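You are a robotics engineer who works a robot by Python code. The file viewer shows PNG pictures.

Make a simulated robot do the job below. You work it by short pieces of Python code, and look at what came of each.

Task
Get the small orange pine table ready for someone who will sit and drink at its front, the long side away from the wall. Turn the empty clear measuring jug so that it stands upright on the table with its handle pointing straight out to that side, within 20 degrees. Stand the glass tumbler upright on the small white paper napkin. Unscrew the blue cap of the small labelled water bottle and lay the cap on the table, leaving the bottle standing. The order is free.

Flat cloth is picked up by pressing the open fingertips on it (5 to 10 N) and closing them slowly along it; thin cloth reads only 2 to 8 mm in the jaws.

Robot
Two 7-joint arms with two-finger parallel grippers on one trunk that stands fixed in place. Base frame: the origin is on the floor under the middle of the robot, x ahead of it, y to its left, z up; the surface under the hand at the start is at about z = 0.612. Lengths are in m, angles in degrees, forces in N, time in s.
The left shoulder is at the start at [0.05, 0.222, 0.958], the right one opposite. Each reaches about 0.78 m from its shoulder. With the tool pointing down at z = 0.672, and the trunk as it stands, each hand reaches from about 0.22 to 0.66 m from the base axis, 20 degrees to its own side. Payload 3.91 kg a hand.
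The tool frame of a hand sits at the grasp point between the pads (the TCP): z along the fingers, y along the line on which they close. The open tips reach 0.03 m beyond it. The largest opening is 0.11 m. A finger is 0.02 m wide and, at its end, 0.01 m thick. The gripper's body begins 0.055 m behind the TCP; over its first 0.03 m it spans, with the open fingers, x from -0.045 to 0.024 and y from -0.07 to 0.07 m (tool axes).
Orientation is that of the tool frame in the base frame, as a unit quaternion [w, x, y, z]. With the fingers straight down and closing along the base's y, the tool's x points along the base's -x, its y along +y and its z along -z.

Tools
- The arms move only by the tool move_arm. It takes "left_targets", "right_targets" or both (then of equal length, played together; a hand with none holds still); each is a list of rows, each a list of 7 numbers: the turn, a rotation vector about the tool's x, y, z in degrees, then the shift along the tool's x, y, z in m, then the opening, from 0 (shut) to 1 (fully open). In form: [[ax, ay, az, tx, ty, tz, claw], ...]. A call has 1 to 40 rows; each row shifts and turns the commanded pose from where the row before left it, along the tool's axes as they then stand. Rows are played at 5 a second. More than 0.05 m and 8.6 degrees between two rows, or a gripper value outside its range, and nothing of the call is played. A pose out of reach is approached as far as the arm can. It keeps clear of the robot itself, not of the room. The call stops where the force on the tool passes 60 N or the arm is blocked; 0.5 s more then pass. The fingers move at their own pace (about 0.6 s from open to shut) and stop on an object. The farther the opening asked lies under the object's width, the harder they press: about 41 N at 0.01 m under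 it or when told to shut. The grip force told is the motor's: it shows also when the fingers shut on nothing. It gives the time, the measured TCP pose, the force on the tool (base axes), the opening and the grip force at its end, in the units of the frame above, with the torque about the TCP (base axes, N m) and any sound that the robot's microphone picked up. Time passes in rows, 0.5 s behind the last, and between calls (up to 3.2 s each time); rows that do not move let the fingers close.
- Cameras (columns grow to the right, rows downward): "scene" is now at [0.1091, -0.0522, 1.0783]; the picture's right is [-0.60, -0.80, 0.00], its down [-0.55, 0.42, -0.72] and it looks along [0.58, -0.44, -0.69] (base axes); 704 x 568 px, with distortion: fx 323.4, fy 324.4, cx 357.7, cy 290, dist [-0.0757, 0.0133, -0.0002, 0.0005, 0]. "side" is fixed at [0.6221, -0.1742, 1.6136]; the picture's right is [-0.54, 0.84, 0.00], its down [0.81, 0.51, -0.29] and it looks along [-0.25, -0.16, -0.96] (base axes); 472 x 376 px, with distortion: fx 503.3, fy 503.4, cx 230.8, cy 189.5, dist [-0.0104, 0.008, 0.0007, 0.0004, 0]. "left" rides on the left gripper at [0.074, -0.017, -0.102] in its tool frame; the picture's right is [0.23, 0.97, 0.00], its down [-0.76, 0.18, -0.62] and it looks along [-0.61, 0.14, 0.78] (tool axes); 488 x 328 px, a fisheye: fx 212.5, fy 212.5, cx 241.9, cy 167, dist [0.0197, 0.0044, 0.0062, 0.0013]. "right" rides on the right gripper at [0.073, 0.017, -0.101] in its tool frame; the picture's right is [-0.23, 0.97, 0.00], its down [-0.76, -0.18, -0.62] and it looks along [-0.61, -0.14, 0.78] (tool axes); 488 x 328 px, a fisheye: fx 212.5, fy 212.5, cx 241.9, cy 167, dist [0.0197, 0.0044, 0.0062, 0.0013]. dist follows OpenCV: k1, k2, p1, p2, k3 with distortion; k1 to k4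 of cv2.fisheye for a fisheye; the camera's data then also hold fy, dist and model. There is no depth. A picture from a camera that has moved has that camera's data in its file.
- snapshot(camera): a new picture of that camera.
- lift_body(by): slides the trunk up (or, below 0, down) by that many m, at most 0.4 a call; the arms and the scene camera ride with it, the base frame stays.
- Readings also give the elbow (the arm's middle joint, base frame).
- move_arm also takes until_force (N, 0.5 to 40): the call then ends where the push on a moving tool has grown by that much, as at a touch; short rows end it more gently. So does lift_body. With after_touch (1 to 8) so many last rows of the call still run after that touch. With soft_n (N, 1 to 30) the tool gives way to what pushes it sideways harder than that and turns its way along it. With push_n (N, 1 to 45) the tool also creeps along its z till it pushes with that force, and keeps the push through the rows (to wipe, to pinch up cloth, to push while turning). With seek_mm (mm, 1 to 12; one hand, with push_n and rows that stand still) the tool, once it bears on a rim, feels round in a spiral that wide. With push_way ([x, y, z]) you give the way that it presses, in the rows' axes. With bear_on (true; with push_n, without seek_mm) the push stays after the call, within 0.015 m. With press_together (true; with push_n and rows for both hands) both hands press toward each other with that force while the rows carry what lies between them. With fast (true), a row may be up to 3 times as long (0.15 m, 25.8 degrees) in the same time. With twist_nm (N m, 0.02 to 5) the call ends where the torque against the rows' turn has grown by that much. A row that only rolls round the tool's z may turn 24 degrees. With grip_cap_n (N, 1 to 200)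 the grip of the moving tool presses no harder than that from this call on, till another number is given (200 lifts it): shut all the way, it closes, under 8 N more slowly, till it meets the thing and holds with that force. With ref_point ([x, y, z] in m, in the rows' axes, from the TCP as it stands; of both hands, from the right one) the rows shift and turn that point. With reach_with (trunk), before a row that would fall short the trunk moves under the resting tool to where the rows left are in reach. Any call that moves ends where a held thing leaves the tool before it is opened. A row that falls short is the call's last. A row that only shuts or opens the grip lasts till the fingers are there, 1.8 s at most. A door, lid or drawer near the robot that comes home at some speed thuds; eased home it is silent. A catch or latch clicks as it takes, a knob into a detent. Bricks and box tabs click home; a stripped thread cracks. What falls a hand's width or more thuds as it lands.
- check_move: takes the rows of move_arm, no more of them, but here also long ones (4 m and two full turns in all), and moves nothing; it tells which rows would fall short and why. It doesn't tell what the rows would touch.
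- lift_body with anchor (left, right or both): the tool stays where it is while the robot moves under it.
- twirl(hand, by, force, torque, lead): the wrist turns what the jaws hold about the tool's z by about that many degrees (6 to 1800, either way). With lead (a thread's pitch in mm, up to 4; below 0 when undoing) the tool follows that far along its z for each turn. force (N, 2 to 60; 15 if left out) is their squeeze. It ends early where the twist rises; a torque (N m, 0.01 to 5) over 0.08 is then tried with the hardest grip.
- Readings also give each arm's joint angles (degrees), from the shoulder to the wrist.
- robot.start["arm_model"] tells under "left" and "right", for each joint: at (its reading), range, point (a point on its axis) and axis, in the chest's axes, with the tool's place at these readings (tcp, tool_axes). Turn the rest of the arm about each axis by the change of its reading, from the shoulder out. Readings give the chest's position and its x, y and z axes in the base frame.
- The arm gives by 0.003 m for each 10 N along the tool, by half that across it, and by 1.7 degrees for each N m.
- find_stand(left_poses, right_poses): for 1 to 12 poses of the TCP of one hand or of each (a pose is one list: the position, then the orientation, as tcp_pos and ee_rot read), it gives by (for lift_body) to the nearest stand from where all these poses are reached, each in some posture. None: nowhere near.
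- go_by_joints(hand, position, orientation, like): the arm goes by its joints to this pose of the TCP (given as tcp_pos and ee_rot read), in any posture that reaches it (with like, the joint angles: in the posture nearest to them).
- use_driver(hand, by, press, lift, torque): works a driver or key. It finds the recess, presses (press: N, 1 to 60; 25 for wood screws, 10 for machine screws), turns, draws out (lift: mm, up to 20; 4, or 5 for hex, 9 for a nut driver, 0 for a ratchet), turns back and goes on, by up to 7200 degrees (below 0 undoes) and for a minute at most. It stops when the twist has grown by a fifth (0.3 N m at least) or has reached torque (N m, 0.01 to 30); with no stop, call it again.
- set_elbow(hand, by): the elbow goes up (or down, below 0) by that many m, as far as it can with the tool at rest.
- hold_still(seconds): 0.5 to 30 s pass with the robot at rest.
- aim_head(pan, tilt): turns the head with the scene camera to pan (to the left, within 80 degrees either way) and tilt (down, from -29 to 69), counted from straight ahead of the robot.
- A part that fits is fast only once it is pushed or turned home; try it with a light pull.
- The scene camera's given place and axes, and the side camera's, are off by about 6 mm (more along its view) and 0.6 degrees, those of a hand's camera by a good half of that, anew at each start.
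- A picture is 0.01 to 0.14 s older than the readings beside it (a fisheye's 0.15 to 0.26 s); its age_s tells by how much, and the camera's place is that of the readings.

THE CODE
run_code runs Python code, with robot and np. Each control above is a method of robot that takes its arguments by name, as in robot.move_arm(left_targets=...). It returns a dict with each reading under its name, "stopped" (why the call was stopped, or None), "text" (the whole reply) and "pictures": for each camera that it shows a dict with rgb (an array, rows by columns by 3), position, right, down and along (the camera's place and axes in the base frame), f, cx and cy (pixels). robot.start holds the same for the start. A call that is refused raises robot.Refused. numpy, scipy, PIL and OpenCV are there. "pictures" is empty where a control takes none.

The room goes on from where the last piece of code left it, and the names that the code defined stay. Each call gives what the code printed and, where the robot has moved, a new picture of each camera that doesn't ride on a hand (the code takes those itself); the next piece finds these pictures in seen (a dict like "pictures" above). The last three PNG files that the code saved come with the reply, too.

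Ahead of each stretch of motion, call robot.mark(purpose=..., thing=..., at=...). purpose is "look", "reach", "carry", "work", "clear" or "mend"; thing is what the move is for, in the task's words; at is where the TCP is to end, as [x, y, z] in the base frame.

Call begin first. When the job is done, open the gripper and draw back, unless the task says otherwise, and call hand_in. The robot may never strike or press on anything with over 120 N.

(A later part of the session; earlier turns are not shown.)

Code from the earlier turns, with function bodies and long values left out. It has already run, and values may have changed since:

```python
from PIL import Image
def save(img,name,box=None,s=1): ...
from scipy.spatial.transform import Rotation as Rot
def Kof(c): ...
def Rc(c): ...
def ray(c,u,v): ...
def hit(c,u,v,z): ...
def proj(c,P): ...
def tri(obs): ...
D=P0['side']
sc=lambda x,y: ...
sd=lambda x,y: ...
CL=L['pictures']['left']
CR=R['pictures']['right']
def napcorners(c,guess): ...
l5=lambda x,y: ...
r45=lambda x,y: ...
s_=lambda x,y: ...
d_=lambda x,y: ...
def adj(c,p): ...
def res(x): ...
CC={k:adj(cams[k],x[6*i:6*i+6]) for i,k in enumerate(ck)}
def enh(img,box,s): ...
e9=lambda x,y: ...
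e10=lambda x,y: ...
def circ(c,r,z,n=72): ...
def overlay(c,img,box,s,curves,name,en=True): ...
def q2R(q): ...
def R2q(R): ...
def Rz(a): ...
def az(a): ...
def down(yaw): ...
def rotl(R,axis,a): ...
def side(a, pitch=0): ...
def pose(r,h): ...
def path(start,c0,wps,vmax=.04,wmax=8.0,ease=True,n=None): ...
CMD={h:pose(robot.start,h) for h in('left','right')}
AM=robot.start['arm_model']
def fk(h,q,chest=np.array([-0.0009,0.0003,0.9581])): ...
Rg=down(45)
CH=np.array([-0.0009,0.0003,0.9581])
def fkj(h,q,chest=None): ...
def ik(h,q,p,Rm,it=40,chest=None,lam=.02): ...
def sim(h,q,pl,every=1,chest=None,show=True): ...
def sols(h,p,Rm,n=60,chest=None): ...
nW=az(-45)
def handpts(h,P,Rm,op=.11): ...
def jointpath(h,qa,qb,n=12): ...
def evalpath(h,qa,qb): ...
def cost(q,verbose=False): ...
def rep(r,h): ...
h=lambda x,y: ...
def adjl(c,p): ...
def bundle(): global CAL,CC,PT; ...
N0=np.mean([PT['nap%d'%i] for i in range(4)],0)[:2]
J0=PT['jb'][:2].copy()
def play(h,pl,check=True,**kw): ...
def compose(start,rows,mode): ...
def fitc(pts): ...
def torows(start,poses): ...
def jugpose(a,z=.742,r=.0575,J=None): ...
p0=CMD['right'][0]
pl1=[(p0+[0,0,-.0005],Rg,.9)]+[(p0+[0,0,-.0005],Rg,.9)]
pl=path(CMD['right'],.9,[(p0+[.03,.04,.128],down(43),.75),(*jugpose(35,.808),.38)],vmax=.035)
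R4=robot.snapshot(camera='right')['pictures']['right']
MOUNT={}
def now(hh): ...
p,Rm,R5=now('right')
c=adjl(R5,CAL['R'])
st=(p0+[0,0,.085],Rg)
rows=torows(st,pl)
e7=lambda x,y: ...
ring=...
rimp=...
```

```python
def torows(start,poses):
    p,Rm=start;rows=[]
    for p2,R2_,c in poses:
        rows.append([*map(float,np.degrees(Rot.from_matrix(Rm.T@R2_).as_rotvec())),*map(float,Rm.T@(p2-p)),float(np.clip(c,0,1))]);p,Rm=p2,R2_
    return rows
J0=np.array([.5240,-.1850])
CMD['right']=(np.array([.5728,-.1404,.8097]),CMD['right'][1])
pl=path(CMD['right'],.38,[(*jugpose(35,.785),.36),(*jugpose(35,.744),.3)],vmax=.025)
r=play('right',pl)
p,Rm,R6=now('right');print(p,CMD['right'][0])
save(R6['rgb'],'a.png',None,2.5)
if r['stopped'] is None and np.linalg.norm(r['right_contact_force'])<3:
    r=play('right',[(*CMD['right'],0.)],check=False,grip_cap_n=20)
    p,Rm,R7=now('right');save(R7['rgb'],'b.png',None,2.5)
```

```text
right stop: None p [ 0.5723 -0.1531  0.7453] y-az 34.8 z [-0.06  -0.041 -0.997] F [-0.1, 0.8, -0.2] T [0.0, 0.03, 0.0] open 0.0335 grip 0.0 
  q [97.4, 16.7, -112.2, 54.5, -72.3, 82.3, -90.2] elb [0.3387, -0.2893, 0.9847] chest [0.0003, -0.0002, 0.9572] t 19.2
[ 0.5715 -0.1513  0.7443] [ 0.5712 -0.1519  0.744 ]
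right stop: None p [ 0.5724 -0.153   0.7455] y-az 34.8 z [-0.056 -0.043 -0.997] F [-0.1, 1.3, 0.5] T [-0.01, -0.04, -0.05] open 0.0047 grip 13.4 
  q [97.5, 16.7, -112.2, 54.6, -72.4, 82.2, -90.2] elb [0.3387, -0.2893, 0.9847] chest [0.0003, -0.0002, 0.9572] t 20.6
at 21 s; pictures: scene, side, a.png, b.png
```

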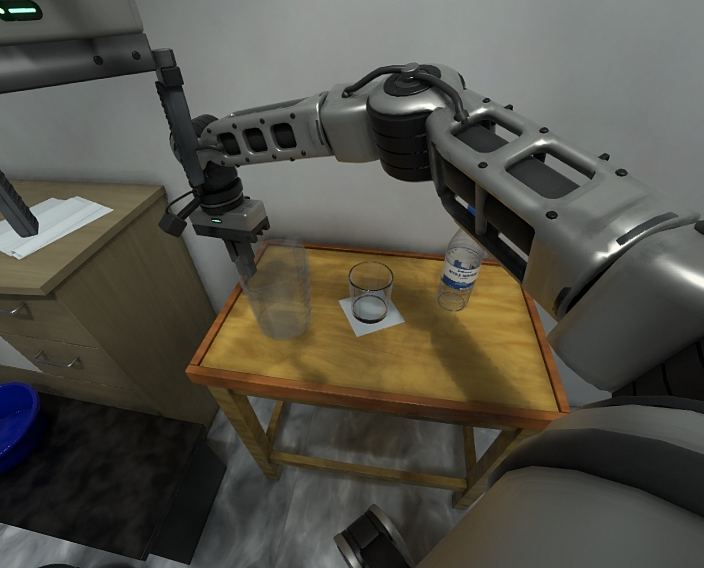

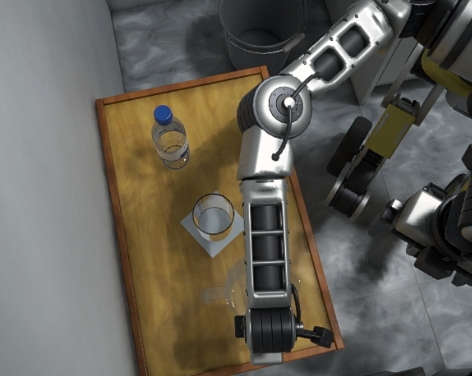

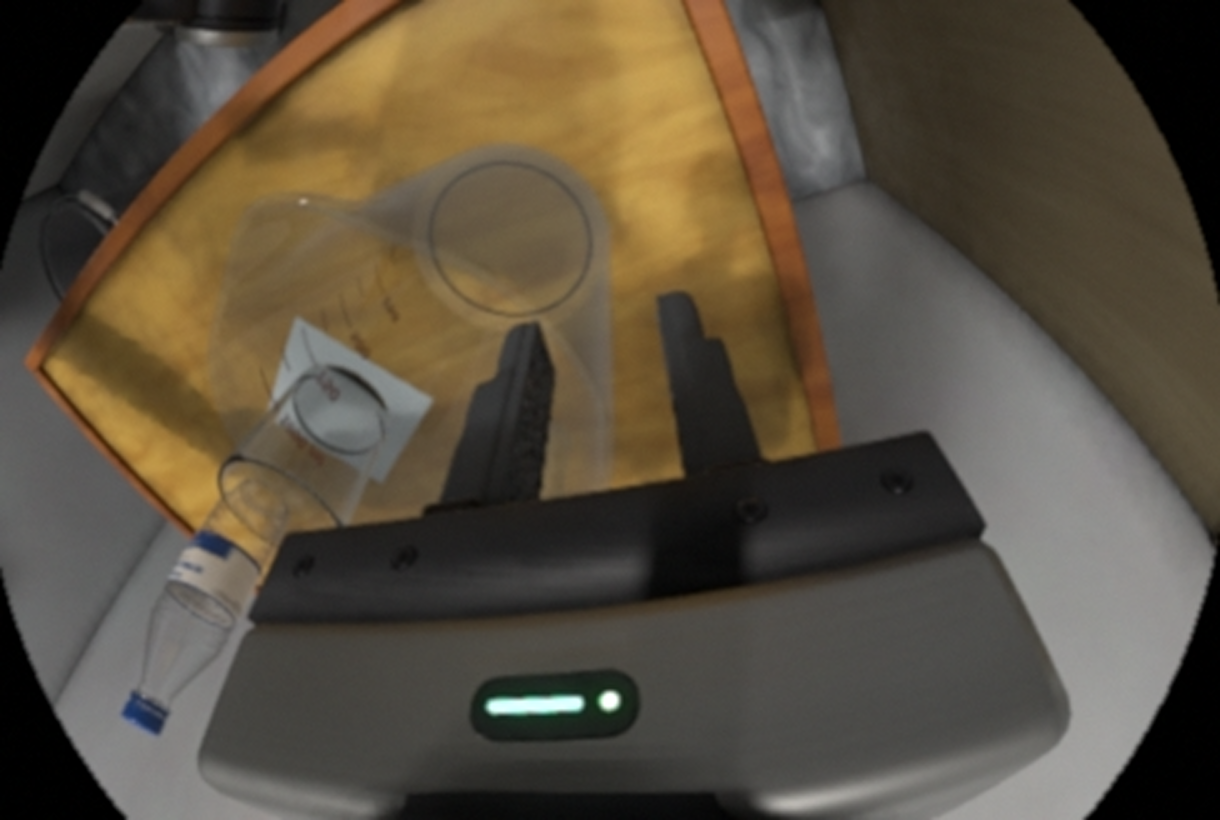

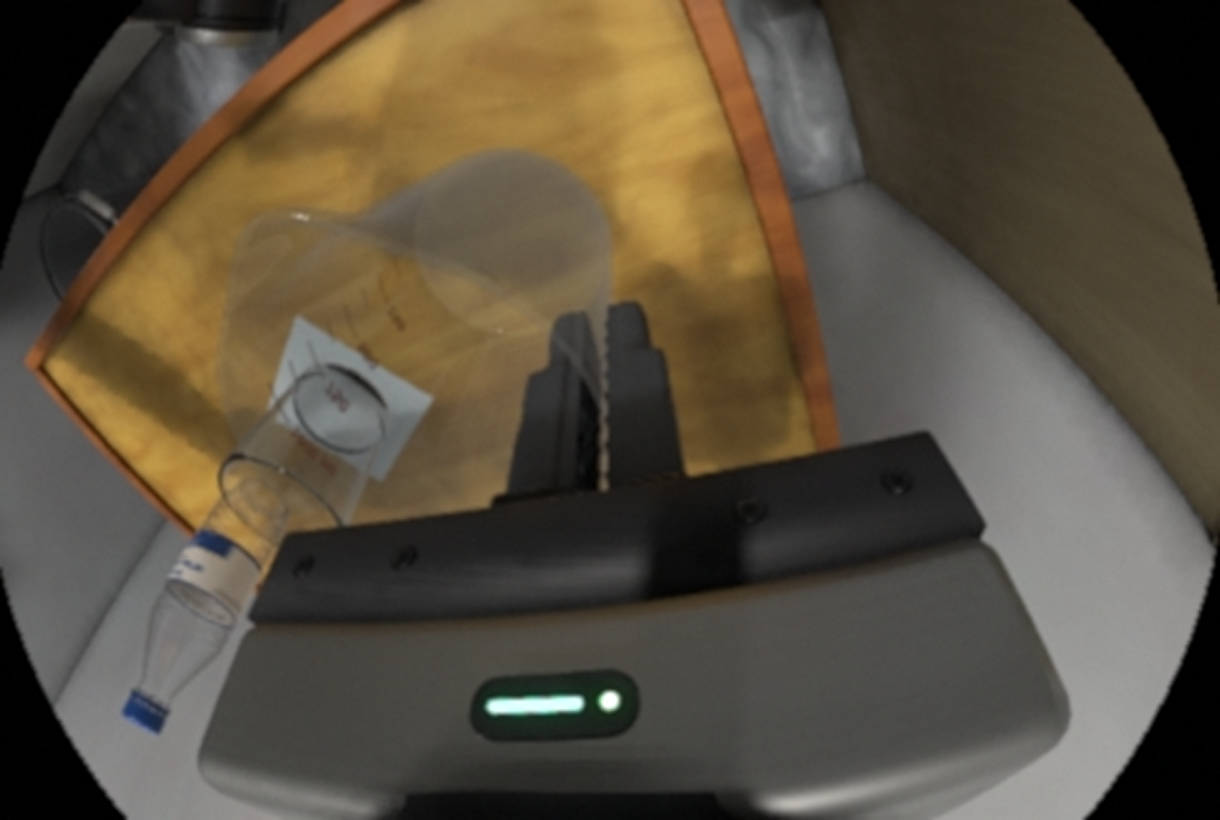

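```python
MOUNT['right']=(np.array([.073,.017,-.101]),MOUNT['right'][1]);MOUNT['left']=(np.array([.074,-.017,-.102]),MOUNT['left'][1])
D1=seen['side'];S1=seen['scene']
Image.fromarray(enh(D1['rgb'],(190,240,315,335),10)).save('a.png')
Image.fromarray(enh(S1['rgb'],(220,220,330,350),9)).save('b.png')
def turnpath(total,lift=.012):
    p0,R0=CMD['right'];N=int(np.ceil(abs(total)/8.2))+2
    w=np.ones(N);w[0]=w[-1]=.3;w[1]=w[-2]=.7;u=np.cumsum(w)/w.sum();pl=[]
    C=np.r_[J0,0]
    pl.append((p0+[0,0,.005],R0,0.))
    for i,s in enumerate(u):
        M=Rz(total*s);dz=lift*min(1,(i+2)/3) if i<N-2 else (.009 if i==N-2 else .005)
        pl.append((C+M@(p0-C)+[0,0,dz],M@R0,0.))
    return pl
pl=turnpath(-172);print(len(pl),robot.check_move(right_targets=torows(CMD['right'],pl))['text'])
```

```text
24 every row is in reach
at 21 s; pictures: scene, side, a.png, b.png
```

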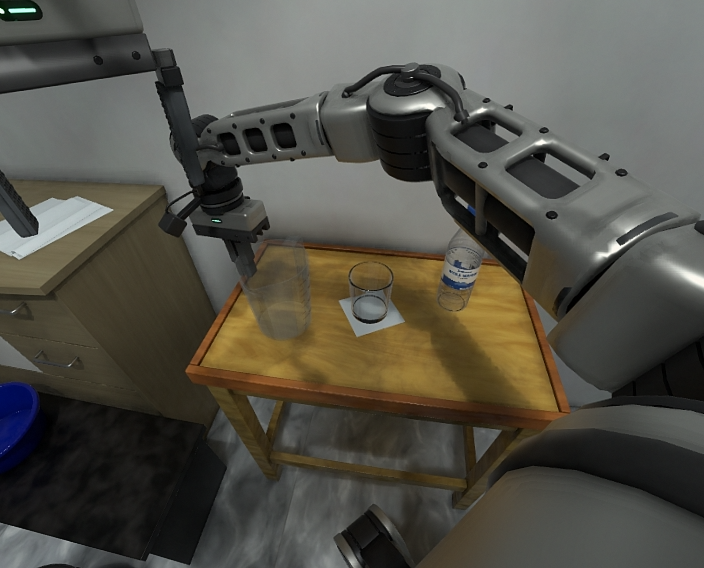

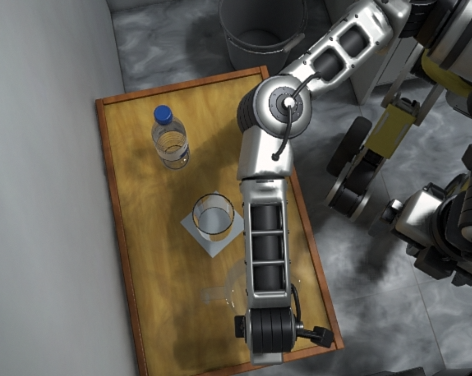

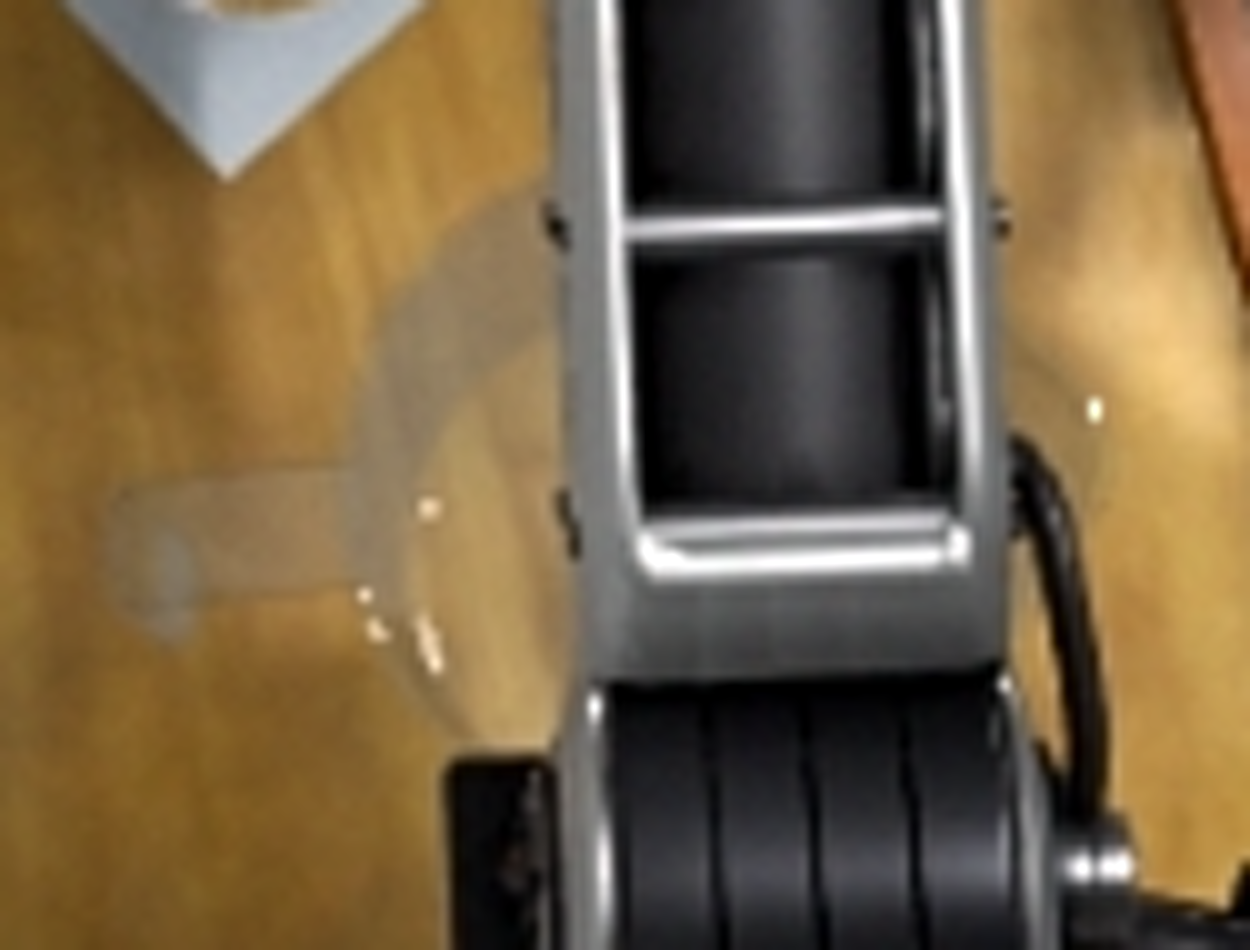

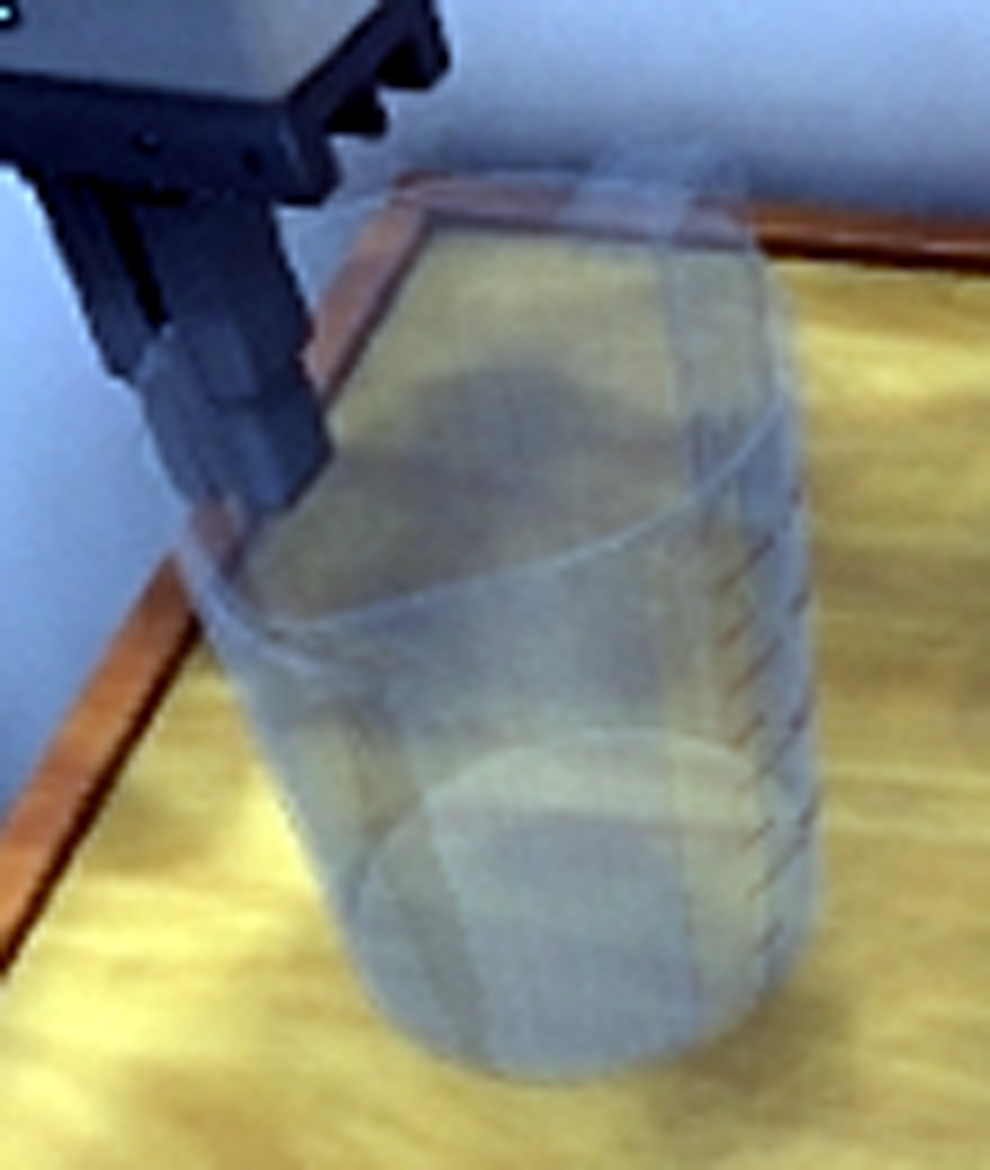

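```python
pl=turnpath(-173)
pe=pl[-1][0]
robot.mark(purpose='carry',thing='measuring jug',at=[float(pe[0]),float(pe[1]),.744])
r=play('right',pl)
p,Rm,R8=now('right');save(R8['rgb'],'a.png',None,2.5)
```

```text
right stop: None p [ 0.4816 -0.2253  0.7497] y-az -137.7 z [ 0.052  0.043 -0.998] F [-0.1, 0.0, -1.2] T [-0.07, 0.07, -0.03] open 0.0049 grip 20.8 
  q [111.1, 43.4, -123.5, 95.7, -76.2, 66.8, 93.2] elb [0.2652, -0.417, 1.0297] chest [0.0005, 0.0008, 0.9601] t 26.0
at 26 s; pictures: scene, side, a.png
```

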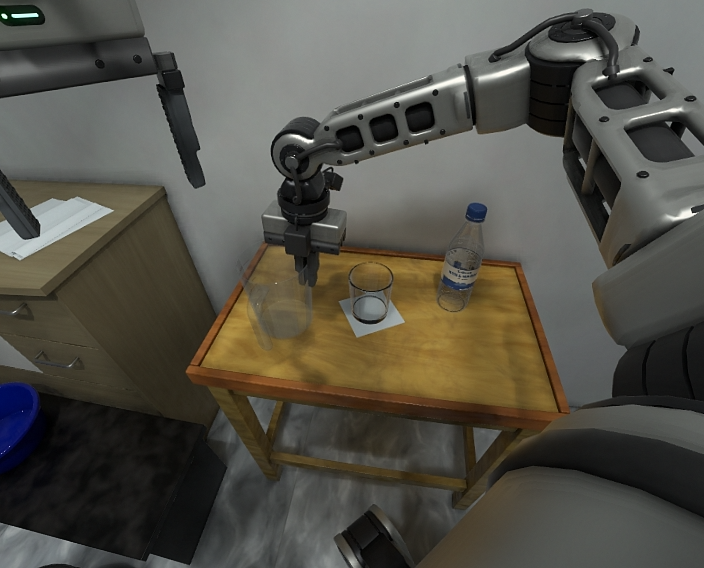

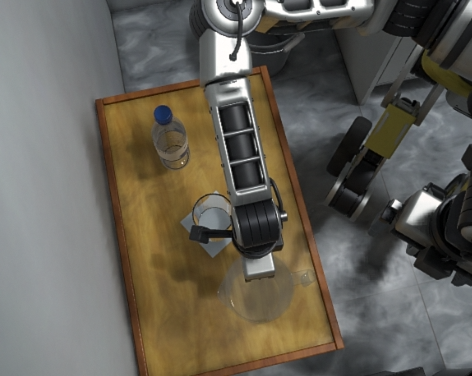

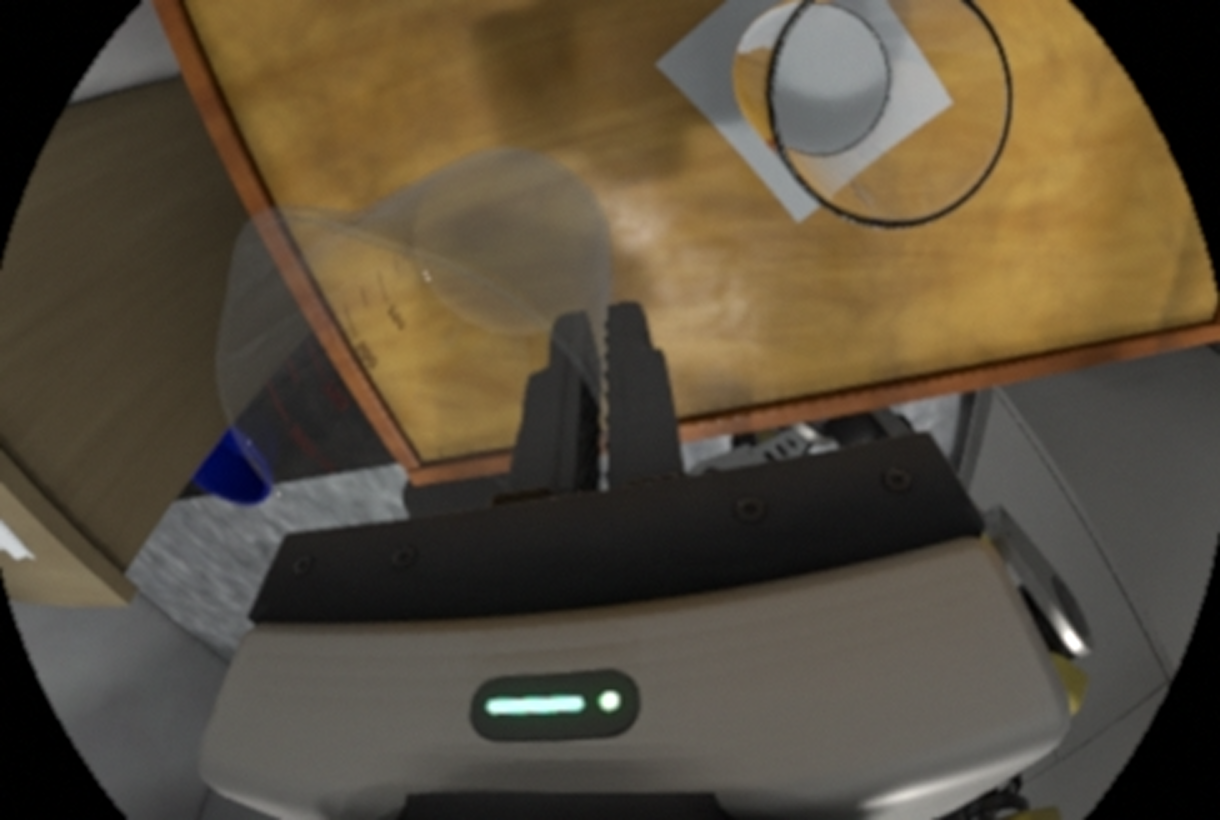

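```python
p0,R0=CMD['right']
pl=[(p0+[0,0,-d],R0,0.) for d in(.002,.0035,.005,.006,.007,.008)]
r=play('right',pl,until_force=2.5)
p,Rm,R9=now('right');print(p);save(R9['rgb'],'b.png',None,2)
D2=robot.snapshot(camera='side')['pictures']['side']
Image.fromarray(enh(D2['rgb'],(205,240,330,335),10)).save('a.png')
```

```text
right stop: stopped in row 6 (right hand): the force on the tool changed by as much as was asked; the commanded pose now lies on the row's line, as far along as the tool got p [ 0.4819 -0.226   0.7455] y-az -138.0 z [ 0.052  0.049 -0.997] F [0.3, -0.2, -0.9] T [-0.09, 0.04, 0.01] open 0.0049 grip 20.3 
  q [110.6, 43.6, -123.6, 95.7, -76.6, 66.1, 93.3] elb [0.2655, -0.414, 1.0288] chest [0.0005, 0.0008, 0.9601] t 27.7
[ 0.4814 -0.2271  0.7463]
at 28 s; pictures: scene, side, b.png, a.png
```

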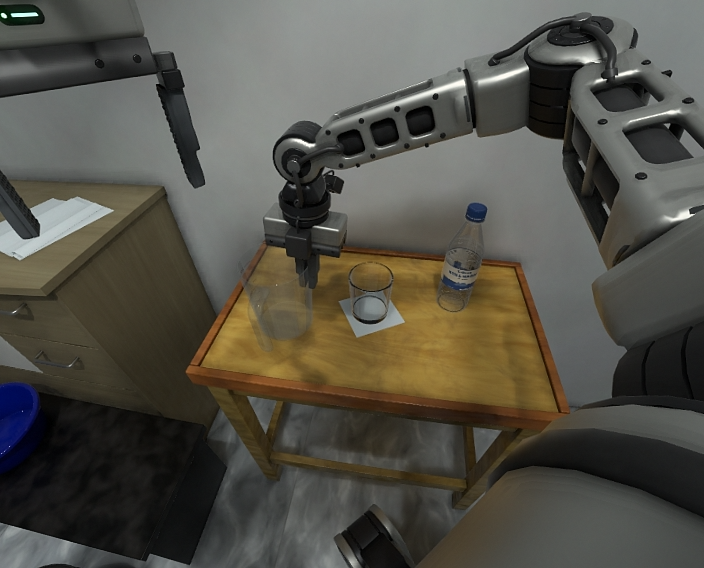

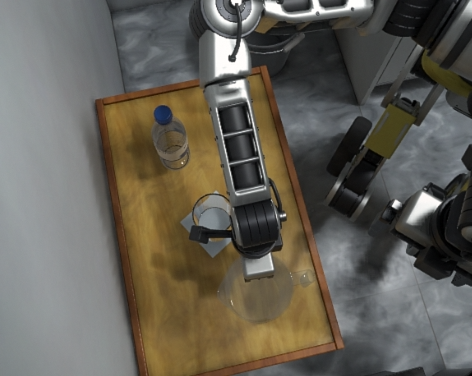

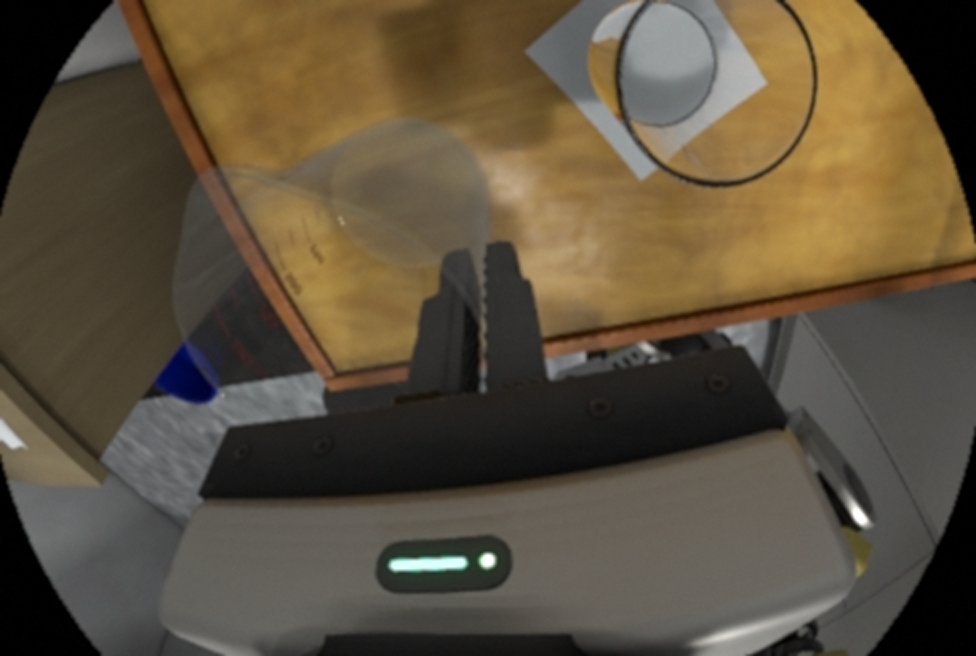

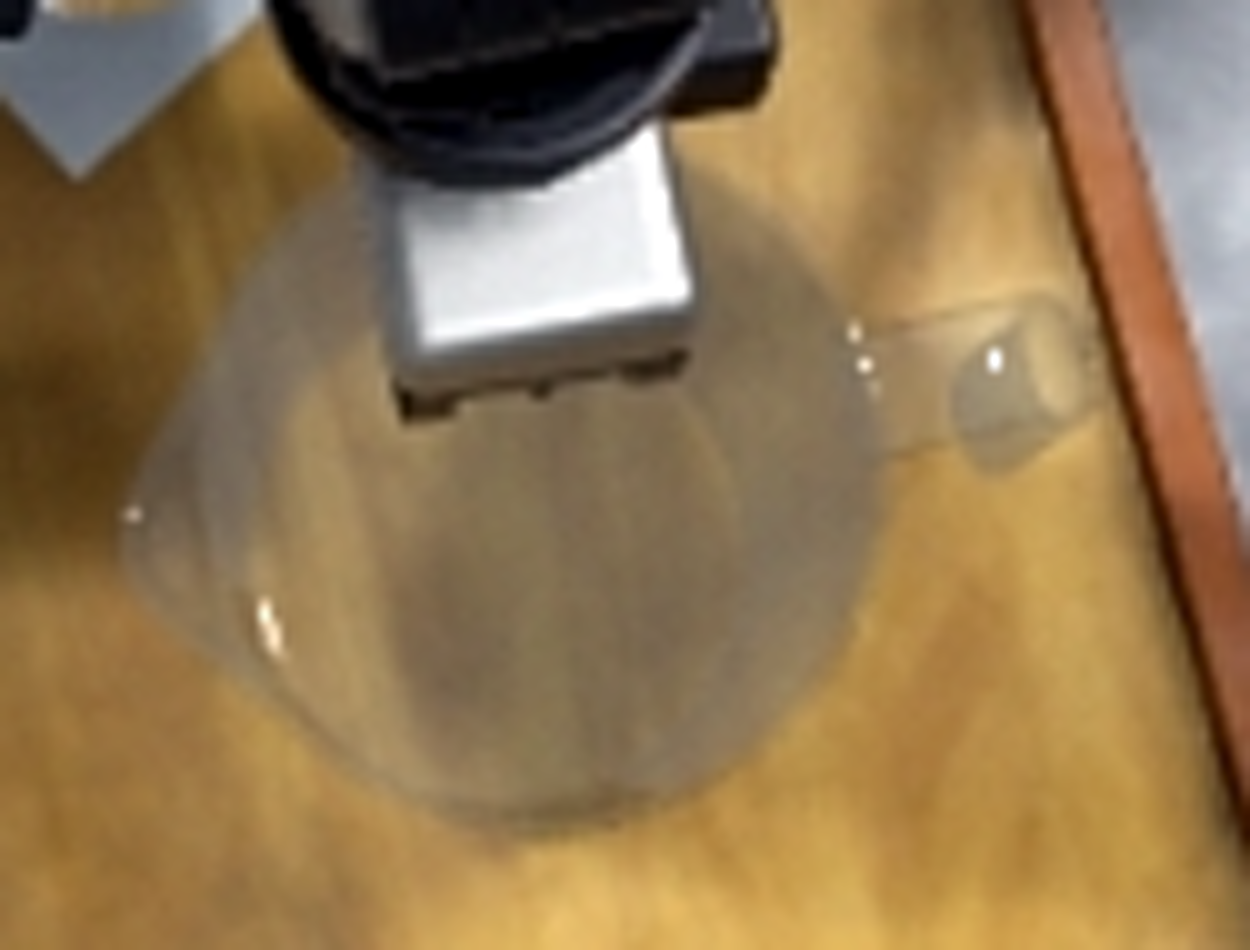

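```python
CMD['right']=(np.array([.4817,-.2264,.7457]),CMD['right'][1])
qR=np.array(r['right_joint angles']);B=np.array([.3693,-.4810])
p0,R0=CMD['right']
up=[(p0,R0,.3),(p0,R0,.3)]+path((p0,R0),.3,[(p0-R0[:,2]*.065,R0,.3)],vmax=.03)
st=up[-1][:2]
def appr(a,pitch=0,zg=.70):
    Bg=np.r_[B,zg];Rg_=side(a,pitch)
    return path(st,.3,[([.40,-.27,.815],side(-42,65),.6),([.31,-.36,.76],side((a-42)/2,28),1),(Bg-.085*az(a)+[0,0,.008],Rg_,1),(Bg,Rg_,1)],vmax=.035)
for a in(-10,-25,-40):
    pl=appr(a);print('=====',a,len(pl));o=sim('right',qR,up,show=False);o=sim('right',o[-1],pl,2)
    print(robot.check_move(right_targets=torows(CMD['right'],up+pl))['text'])
```

```text
===== -10 16
0 [ 0.465 -0.235  0.812] [ 120.   47. -122.  102.  -76.   74.   95.] 0.0 elbow [ 0.241 -0.427  1.058]
2 [ 0.417 -0.259  0.815] [ 129.   52. -129.  121.  -93.   77.  107.] 0.0 elbow [ 0.209 -0.447  1.071]
4 [ 0.374 -0.289  0.81 ] [ 134.   60. -136.  140. -114.   83.  116.] 0.0 elbow [ 0.174 -0.473  1.06 ]
6 [ 0.335 -0.323  0.785] [ 129.   69. -147.  144. -143.   84.  115.] 0.044 elbow [ 0.15  -0.496  1.019]
8 [ 0.309 -0.363  0.758] [ 137.  147. -147.  144. -164.   54.   38.] 0.063 elbow [-0.104 -0.393  0.767]
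10 [ 0.293 -0.421  0.73 ] [ 119.  147. -138.  137. -164.   21.   40.] 0.05 elbow [-0.155 -0.395  0.827]
12 [ 0.286 -0.467  0.708] [ 122.  147. -144.  114. -164.  -17.   32.] 0.042 elbow [-0.149 -0.394  0.816]
14 [ 0.352 -0.481  0.7  ] [ 133.  147. -147.  113. -164.   -8.   30.] 0.026 elbow [-0.117 -0.393  0.779]
15 [ 0.369 -0.481  0.7  ] [ 135.  147. -147.  114. -164.   -5.   29.] 0.032 elbow [-0.11  -0.393  0.773]
right hand would fall short: row 12, 13, 14, 15, 16, 17, 18, 19 (row 12: joint 4 at its end (1 is at the shoulder); short by 0.015 m and 4.0 degrees; another posture of the arm reaches the last pose; with reach_with the robot looks for a place from which the rows are in reach)
===== -25 16
0 [ 0.466 -0.234  0.812] [ 120.   47. -122.  101.  -76.   74.   95.] 0.0 elbow [ 0.242 -0.427  1.058]
2 [ 0.42  -0.258  0.815] [ 129.   52. -128.  120.  -92.   77.  107.] 0.0 elbow [ 0.211 -0.446  1.071]
4 [ 0.377 -0.286  0.811] [ 134.   58. -136.  138. -111.   83.  117.] 0.0 elbow [ 0.181 -0.467  1.065]
6 [ 0.336 -0.322  0.787] [ 130.   62. -147.  144. -137.   87.  123.] 0.037 elbow [ 0.173 -0.481  1.04 ]
8 [ 0.31  -0.361  0.759] [ 110.   62. -147.  144. -164.  101.  131.] 0.065 elbow [ 0.195 -0.48   0.992]
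code7:27: RuntimeWarning: divide by zero encountered in scalar divide
  dq*=min(1,10/np.abs(dq).max());q=np.clip(q+dq,RNG[:,0],RNG[:,1])
10 [ 0.297 -0.407  0.729] [ 103.   52. -147.  144. -164.  115.  142.] 0.127 elbow [ 0.239 -0.45   0.985]
12 [ 0.294 -0.45   0.706] [ 107.   54. -147.  144. -164.  115.  139.] 0.201 elbow [ 0.229 -0.457  0.994]
14 [ 0.353 -0.477  0.7  ] [  93.   43. -147.  120. -164.  115.  151.] 0.189 elbow [ 0.276 -0.415  0.952]
15 [ 0.369 -0.481  0.7  ] [  92.   42. -147.  118. -164.  115.  151.] 0.188 elbow [ 0.279 -0.412  0.951]
right hand would fall short: row 12, 13, 14, 15, 16, 17, 18, 19 (row 12: joint 4 at its end (1 is at the shoulder); short by 0.009 m and 2.0 degrees; another posture of the arm reaches the last pose; with reach_with the robot looks for a place from which the rows are in reach)
===== -40 15
0 [ 0.465 -0.235  0.812] [ 120.   47. -122.  102.  -76.   74.   95.] 0.0 elbow [ 0.241 -0.427  1.058]
2 [ 0.417 -0.259  0.815] [ 129.   52. -129.  121.  -93.   77.  107.] 0.0 elbow [ 0.209 -0.447  1.071]
4 [ 0.371 -0.291  0.809] [ 134.   58. -137.  139. -113.   85.  120.] 0.0 elbow [ 0.181 -0.467  1.065]
6 [ 0.326 -0.331  0.781] [ 125.   59. -147.  144. -140.   93.  131.] 0.04 elbow [ 0.191 -0.472  1.037]
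8 [ 0.308 -0.371  0.752] [ 103.   56. -147.  144. -164.  114.  143.] 0.048 elbow [ 0.225 -0.462  0.98 ]
10 [ 0.305 -0.407  0.718] [ 105.   58. -147.  144. -164.  115.  141.] 0.112 elbow [ 0.214 -0.469  0.986]
12 [ 0.326 -0.453  0.702] [  90.   47. -147.  118. -164.  115.  153.] 0.131 elbow [ 0.261 -0.431  0.943]
14 [ 0.369 -0.481  0.7  ] [  89.   45. -147.  112. -164.  115.  154.] 0.126 elbow [ 0.268 -0.423  0.937]
right hand would fall short: row 12, 13, 14, 15, 16, 17, 18 (row 12: joint 4 at its end (1 is at the shoulder); short by 0.017 m and 4.0 degrees; another posture of the arm reaches the last pose; with reach_with the robot looks for a place from which the rows are in reach)
at 28 s; pictures: scene, side
```

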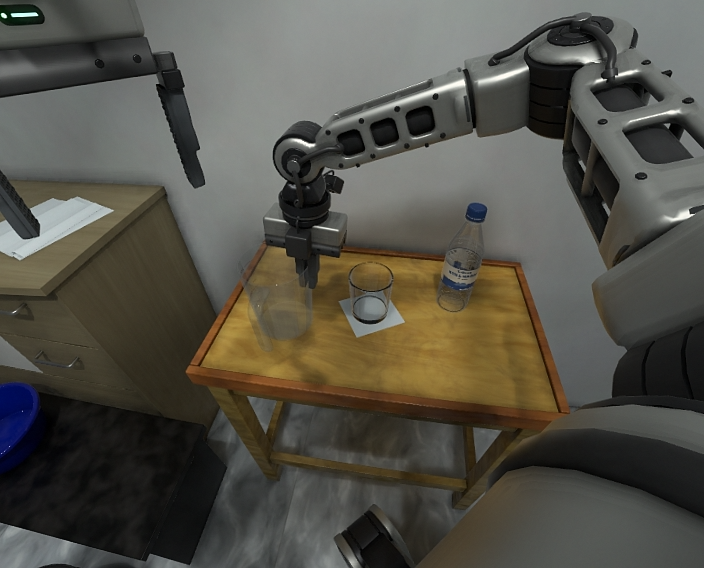

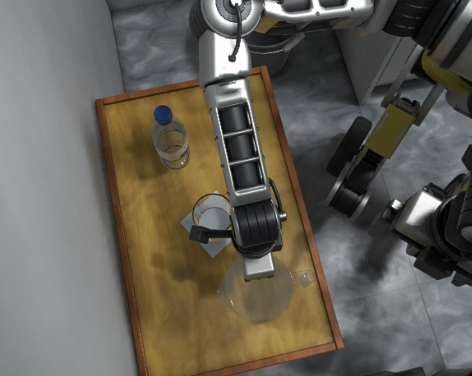

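```python
save(enh(D['rgb'],(200,0,472,250),1),'a.png',None,4.5)
for uv in[(360,104),(345,60),(328,10),(385,80)]:
    p=hit(CC['D'],*uv,0.0);print(uv,p,'n',p@nW,'m',p@az(45))
save(R8['rgb'],'b.png',(330,110,488,328),5)
```

```text
(360, 104) [-0.2965 -0.2268  0.    ] n -0.04929828038521525 m -0.36997405243783954
(345, 60) [-0.4231 -0.3563  0.    ] n -0.04728261382976534 m -0.551096495098657
(328, 10) [-0.5766 -0.5128  0.    ] n -0.04509271898918743 m -0.7703425753188521
(385, 80) [-0.4285 -0.1961  0.    ] n -0.16434128873769255 m -0.44162056366459773
at 28 s; pictures: a.png, b.png
```

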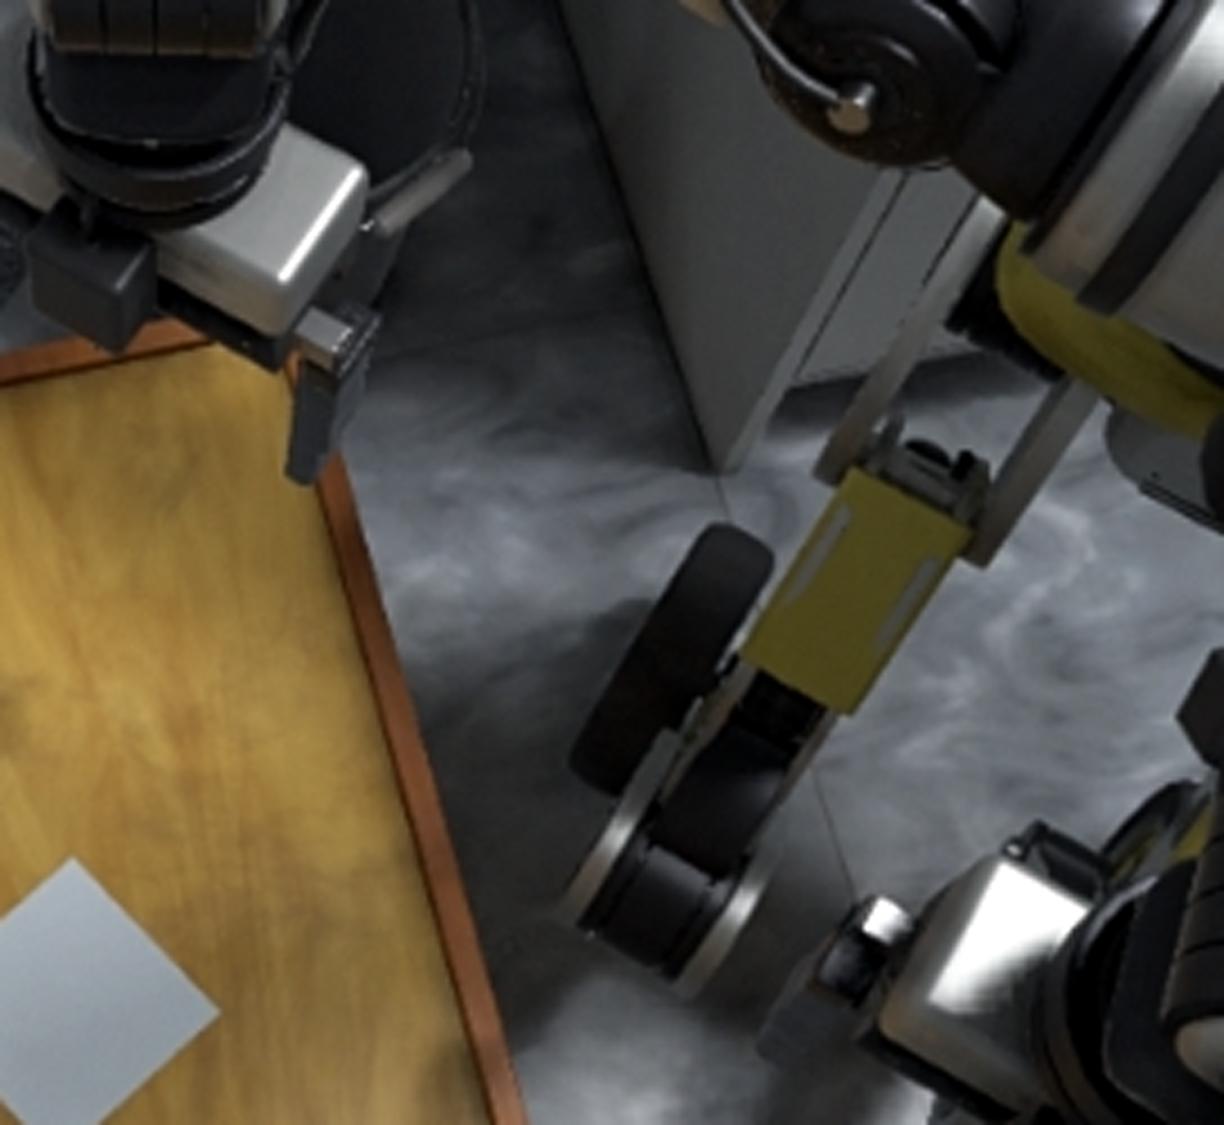

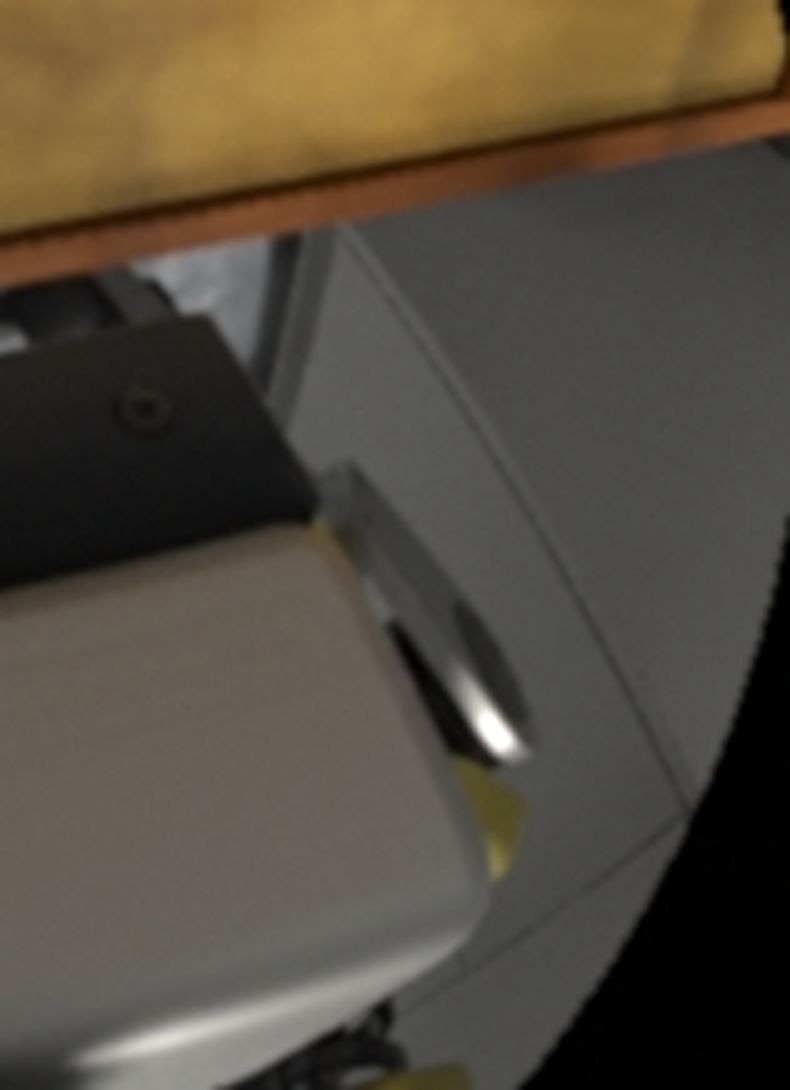

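```python
def fkv(h,Q,chest=CH):
    m=AM[h];n=len(Q);Rm=np.tile(np.eye(3),(n,1,1));t=np.zeros((n,3));pts=[]
    for i in range(7):
        a=np.array(m['axis'][i]);a/=np.linalg.norm(a);p=np.array(m['point'][i])
        pts.append(Rm@p+t+chest)
        K=np.array([[0,-a[2],a[1]],[a[2],0,-a[0]],[-a[1],a[0],0]]);th=np.radians(Q[:,i]-m['at'][i])[:,None,None]
        Ri=np.eye(3)+np.sin(th)*K+(1-np.cos(th))*(K@K)
        t=t+np.einsum('nij,nj->ni',Rm,p-Ri@p);Rm=Rm@Ri
    return Rm@np.array(m['tcp'])+t+chest,Rm@np.array(m['tool_axes']).T,np.stack(pts,1)
def handsph(h,op=.11):
    s=-1 if h=='left' else 1
    L_=[[0,sy*(op/2+.008),z,.013] for sy in(-1,1) for z in(.02,0,-.02,-.04)]
    L_+=[[x,y,z,.018] for x in(-.028,.008) for y in(-.055,-.027,0,.027,.055) for z in(-.073,-.105)]
    L_+=[[.074,s*.017,-.102,.028],[.07,s*.017,-.14,.03],[0,0,-.15,.045],[0,0,-.19,.05]]
    return np.array(L_)
def cyl(P,c,r,top):
    d=np.hypot(P[...,0]-c[0],P[...,1]-c[1])-r;dz=P[...,2]-top
    return np.where((d<0)&(dz<0),np.maximum(d,dz),np.hypot(np.maximum(d,0),np.maximum(dz,0)))
def box(P,c,half,yaw=0):
    X=(P-np.array(c))@Rz(yaw);d=np.abs(X)-np.array(half)
    return np.linalg.norm(np.maximum(d,0),axis=-1)+np.minimum(d.max(-1),0)
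OB={'bottle':lambda P:np.minimum(cyl(P,B,.032,.75),cyl(P,B,.02,.821)),'tumbler':lambda P:cyl(P,N0,.041,.698),
 'jug':lambda P:np.minimum(cyl(P,J0,.062,.751),cyl(P,J0+.08*az(135)[:2],.025,.751)),
 'table':lambda P:box(P,[.437,-.348,.306],[.313,.192,.306],45),'wall':lambda P:.757-P@nW,
 'lefthand':lambda P:box(P,[.39,-.033,1.12],[.07,.08,.16]),'torso':lambda P:box(P,[0,0,.85],[.11,.15,.35]),
 'cab':lambda P:box(P,np.r_[(-.047-.3)*nW[:2]+(-.37-.3)*az(45)[:2],1],[.3,.3,1],45)}
def spheres(h,P,Rm,pts=None,op=.11):
    H=handsph(h,op);C=P[:,None]+np.einsum('nij,kj->nki',Rm,H[:,:3]);rad=H[:,3]
    if pts is not None:
        ex=np.stack([pts[:,3]+(pts[:,5]-pts[:,3])*s for s in(0,.25,.5,.75)],1);C=np.concatenate([C,ex],1);rad=np.r_[rad,.065,.055,.045,.045]
    return C,rad
def clear(h,P,Rm,pts=None,op=.11,skip=()):
    C,rad=spheres(h,P,Rm,pts,op);return {k:float((f(C)-rad).min()) for k,f in OB.items() if k not in skip}
def jeval(h,qa,qb,n=25):
    Q=qa+(qb-qa)*np.linspace(0,1,n)[:,None];P,Rm,pts=fkv(h,Q);cl=clear(h,P,Rm,pts)
    Ln=np.linalg.norm(np.diff(P,axis=0),axis=1).sum()
    tr=np.einsum('nij,nij->n',Rm[:-1],Rm[1:]);ang=np.degrees(np.arccos(np.clip((tr-1)/2,-1,1))).sum()
    u=(P[-1]-P[0]);u/=np.linalg.norm(u);dev=np.linalg.norm(np.cross(P-P[0],u),axis=1).max()
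    return cl,Ln,ang,dev,min(P[0,2],P[-1,2])-P[:,2].min()
pu=p0-R0[:,2]*.075
qU,e=ik('right',qR,pu,R0);print(qU.round())
cands=[]
for a in(-45,-25,-5,15,35):
  for flip in(0,180):
    for back,zz in((.09,.715),(.09,.80),(.03,.88)):
        Rm=rotl(side(a,5),'z',flip);pp=np.r_[B,zz]-back*az(a)
        for q in sols('right',pp,Rm,14):
            cl,Ln,ang,dev,sink=jeval('right',qU,q)
            cands.append((min(cl.values()),min(cl,key=cl.get),a,flip,back,zz,q.round(),Ln,ang,dev,sink))
cands.sort(key=lambda c:-c[0])
for c in cands[:25]:print(round(c[0],3),*c[1:7],np.round(c[7:],2))
```

```text
[ 119.   45. -120.   96.  -71.   75.   91.]
0.041 jug 15 0 0.03 0.88 [ 157.  147. -116.  117.  -78.   61.  -42.] [  0.34 112.05   0.06   0.  ]
0.041 jug 15 180 0.03 0.88 [ 157.  147. -116.  117.  -78.   61.  138.] [  0.34 135.12   0.06   0.  ]
0.041 jug 35 0 0.09 0.8 [ 170.  147. -112.   87.  -69.   97.  -67.] [  0.51 116.54   0.14   0.  ]
0.041 jug 35 0 0.03 0.88 [ 170.  140. -119.   98.  -66.   84.  -54.] [  0.38 117.     0.08   0.  ]
0.041 jug 35 0 0.03 0.88 [ 151.  132. -120.   98.  -50.   70.  -63.] [  0.33 123.58   0.06   0.  ]
0.041 jug 35 180 0.09 0.8 [ 170.  147. -112.   87.  -69.   97.  113.] [  0.51 126.58   0.14   0.  ]
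0.041 jug 35 180 0.03 0.88 [ 170.  140. -119.   98.  -66.   84.  126.] [  0.38 126.03   0.08   0.  ]
0.033 bottle 35 0 0.09 0.8 [ 157.  142. -117.   87.  -57.   86.  -73.] [  0.44 121.42   0.11   0.  ]
0.031 bottle 15 0 0.03 0.88 [ 136.  139. -115.  117.  -61.   43.  -51.] [  0.31 121.31   0.04   0.  ]
0.028 bottle -5 180 0.03 0.88 [ 139.  147. -119.  134. -109.   33.  172.] [  0.32 148.62   0.05   0.  ]
0.023 bottle -5 180 0.03 0.88 [ 103.  134. -110.  134.   17.   -7.   60.] [  0.36 158.41   0.06   0.  ]
0.019 bottle -5 0 0.03 0.88 [ 139.  147. -119.  134. -110.   33.   -8.] [  0.32 106.33   0.05   0.  ]
0.017 bottle 35 0 0.09 0.715 [ 162.  147. -122.   76.  -62.   91.  -86.] [  0.54 119.23   0.16   0.  ]
0.006 jug -5 0 0.03 0.88 [ 25. 132. -74. 134. 110.  49. 172.] [  0.51 272.8    0.15   0.03]
0.004 bottle -5 180 0.09 0.8 [ 104.  147. -126.  131.   36.    9.   25.] [  0.37 163.54   0.04   0.  ]
0.003 bottle -5 180 0.09 0.8 [ 104.  147. -126.  131.   36.    9.   25.] [  0.37 163.54   0.04   0.  ]
0.003 table 35 0 0.09 0.715 [ 162.   81.  122.   76. -125.  -86.   26.] [  2.76 459.24   0.87   0.1 ]
0.003 table 35 0 0.09 0.715 [ 162.   81.  122.   76. -125.  -86.   26.] [  2.76 459.24   0.87   0.1 ]
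0.002 bottle 35 180 0.09 0.715 [ 162.  147. -122.   76.  -62.   91.   94.] [  0.54 124.63   0.16   0.  ]
0.001 bottle 35 0 0.09 0.715 [ 153.  142. -128.   76.  -51.   83.  -90.] [  0.48 123.78   0.13   0.  ]
-0.002 lefthand 35 180 0.09 0.715 [ 170.   82.  116.   76. -127.  -84. -153.] [  2.78 544.07   0.88   0.1 ]
-0.005 bottle 15 180 0.03 0.88 [  83.  127. -100.  117.   18.   26.   64.] [  0.34 142.71   0.04   0.02]
-0.009 bottle -5 0 0.09 0.8 [-56.  20.  56. 131. -73.  20. -54.] [  0.87 246.43   0.23   0.02]
-0.01 bottle 15 180 0.09 0.8 [ 124.  147. -119.  111.  -39.   45.   98.] [  0.35 132.57   0.04   0.  ]
-0.011 wall 35 180 0.03 0.88 [  69.  116.  -91.   98. -164.  -55. -113.] [  0.5  270.89   0.16   0.02]
at 28 s; pictures: none, as the robot has not moved
```

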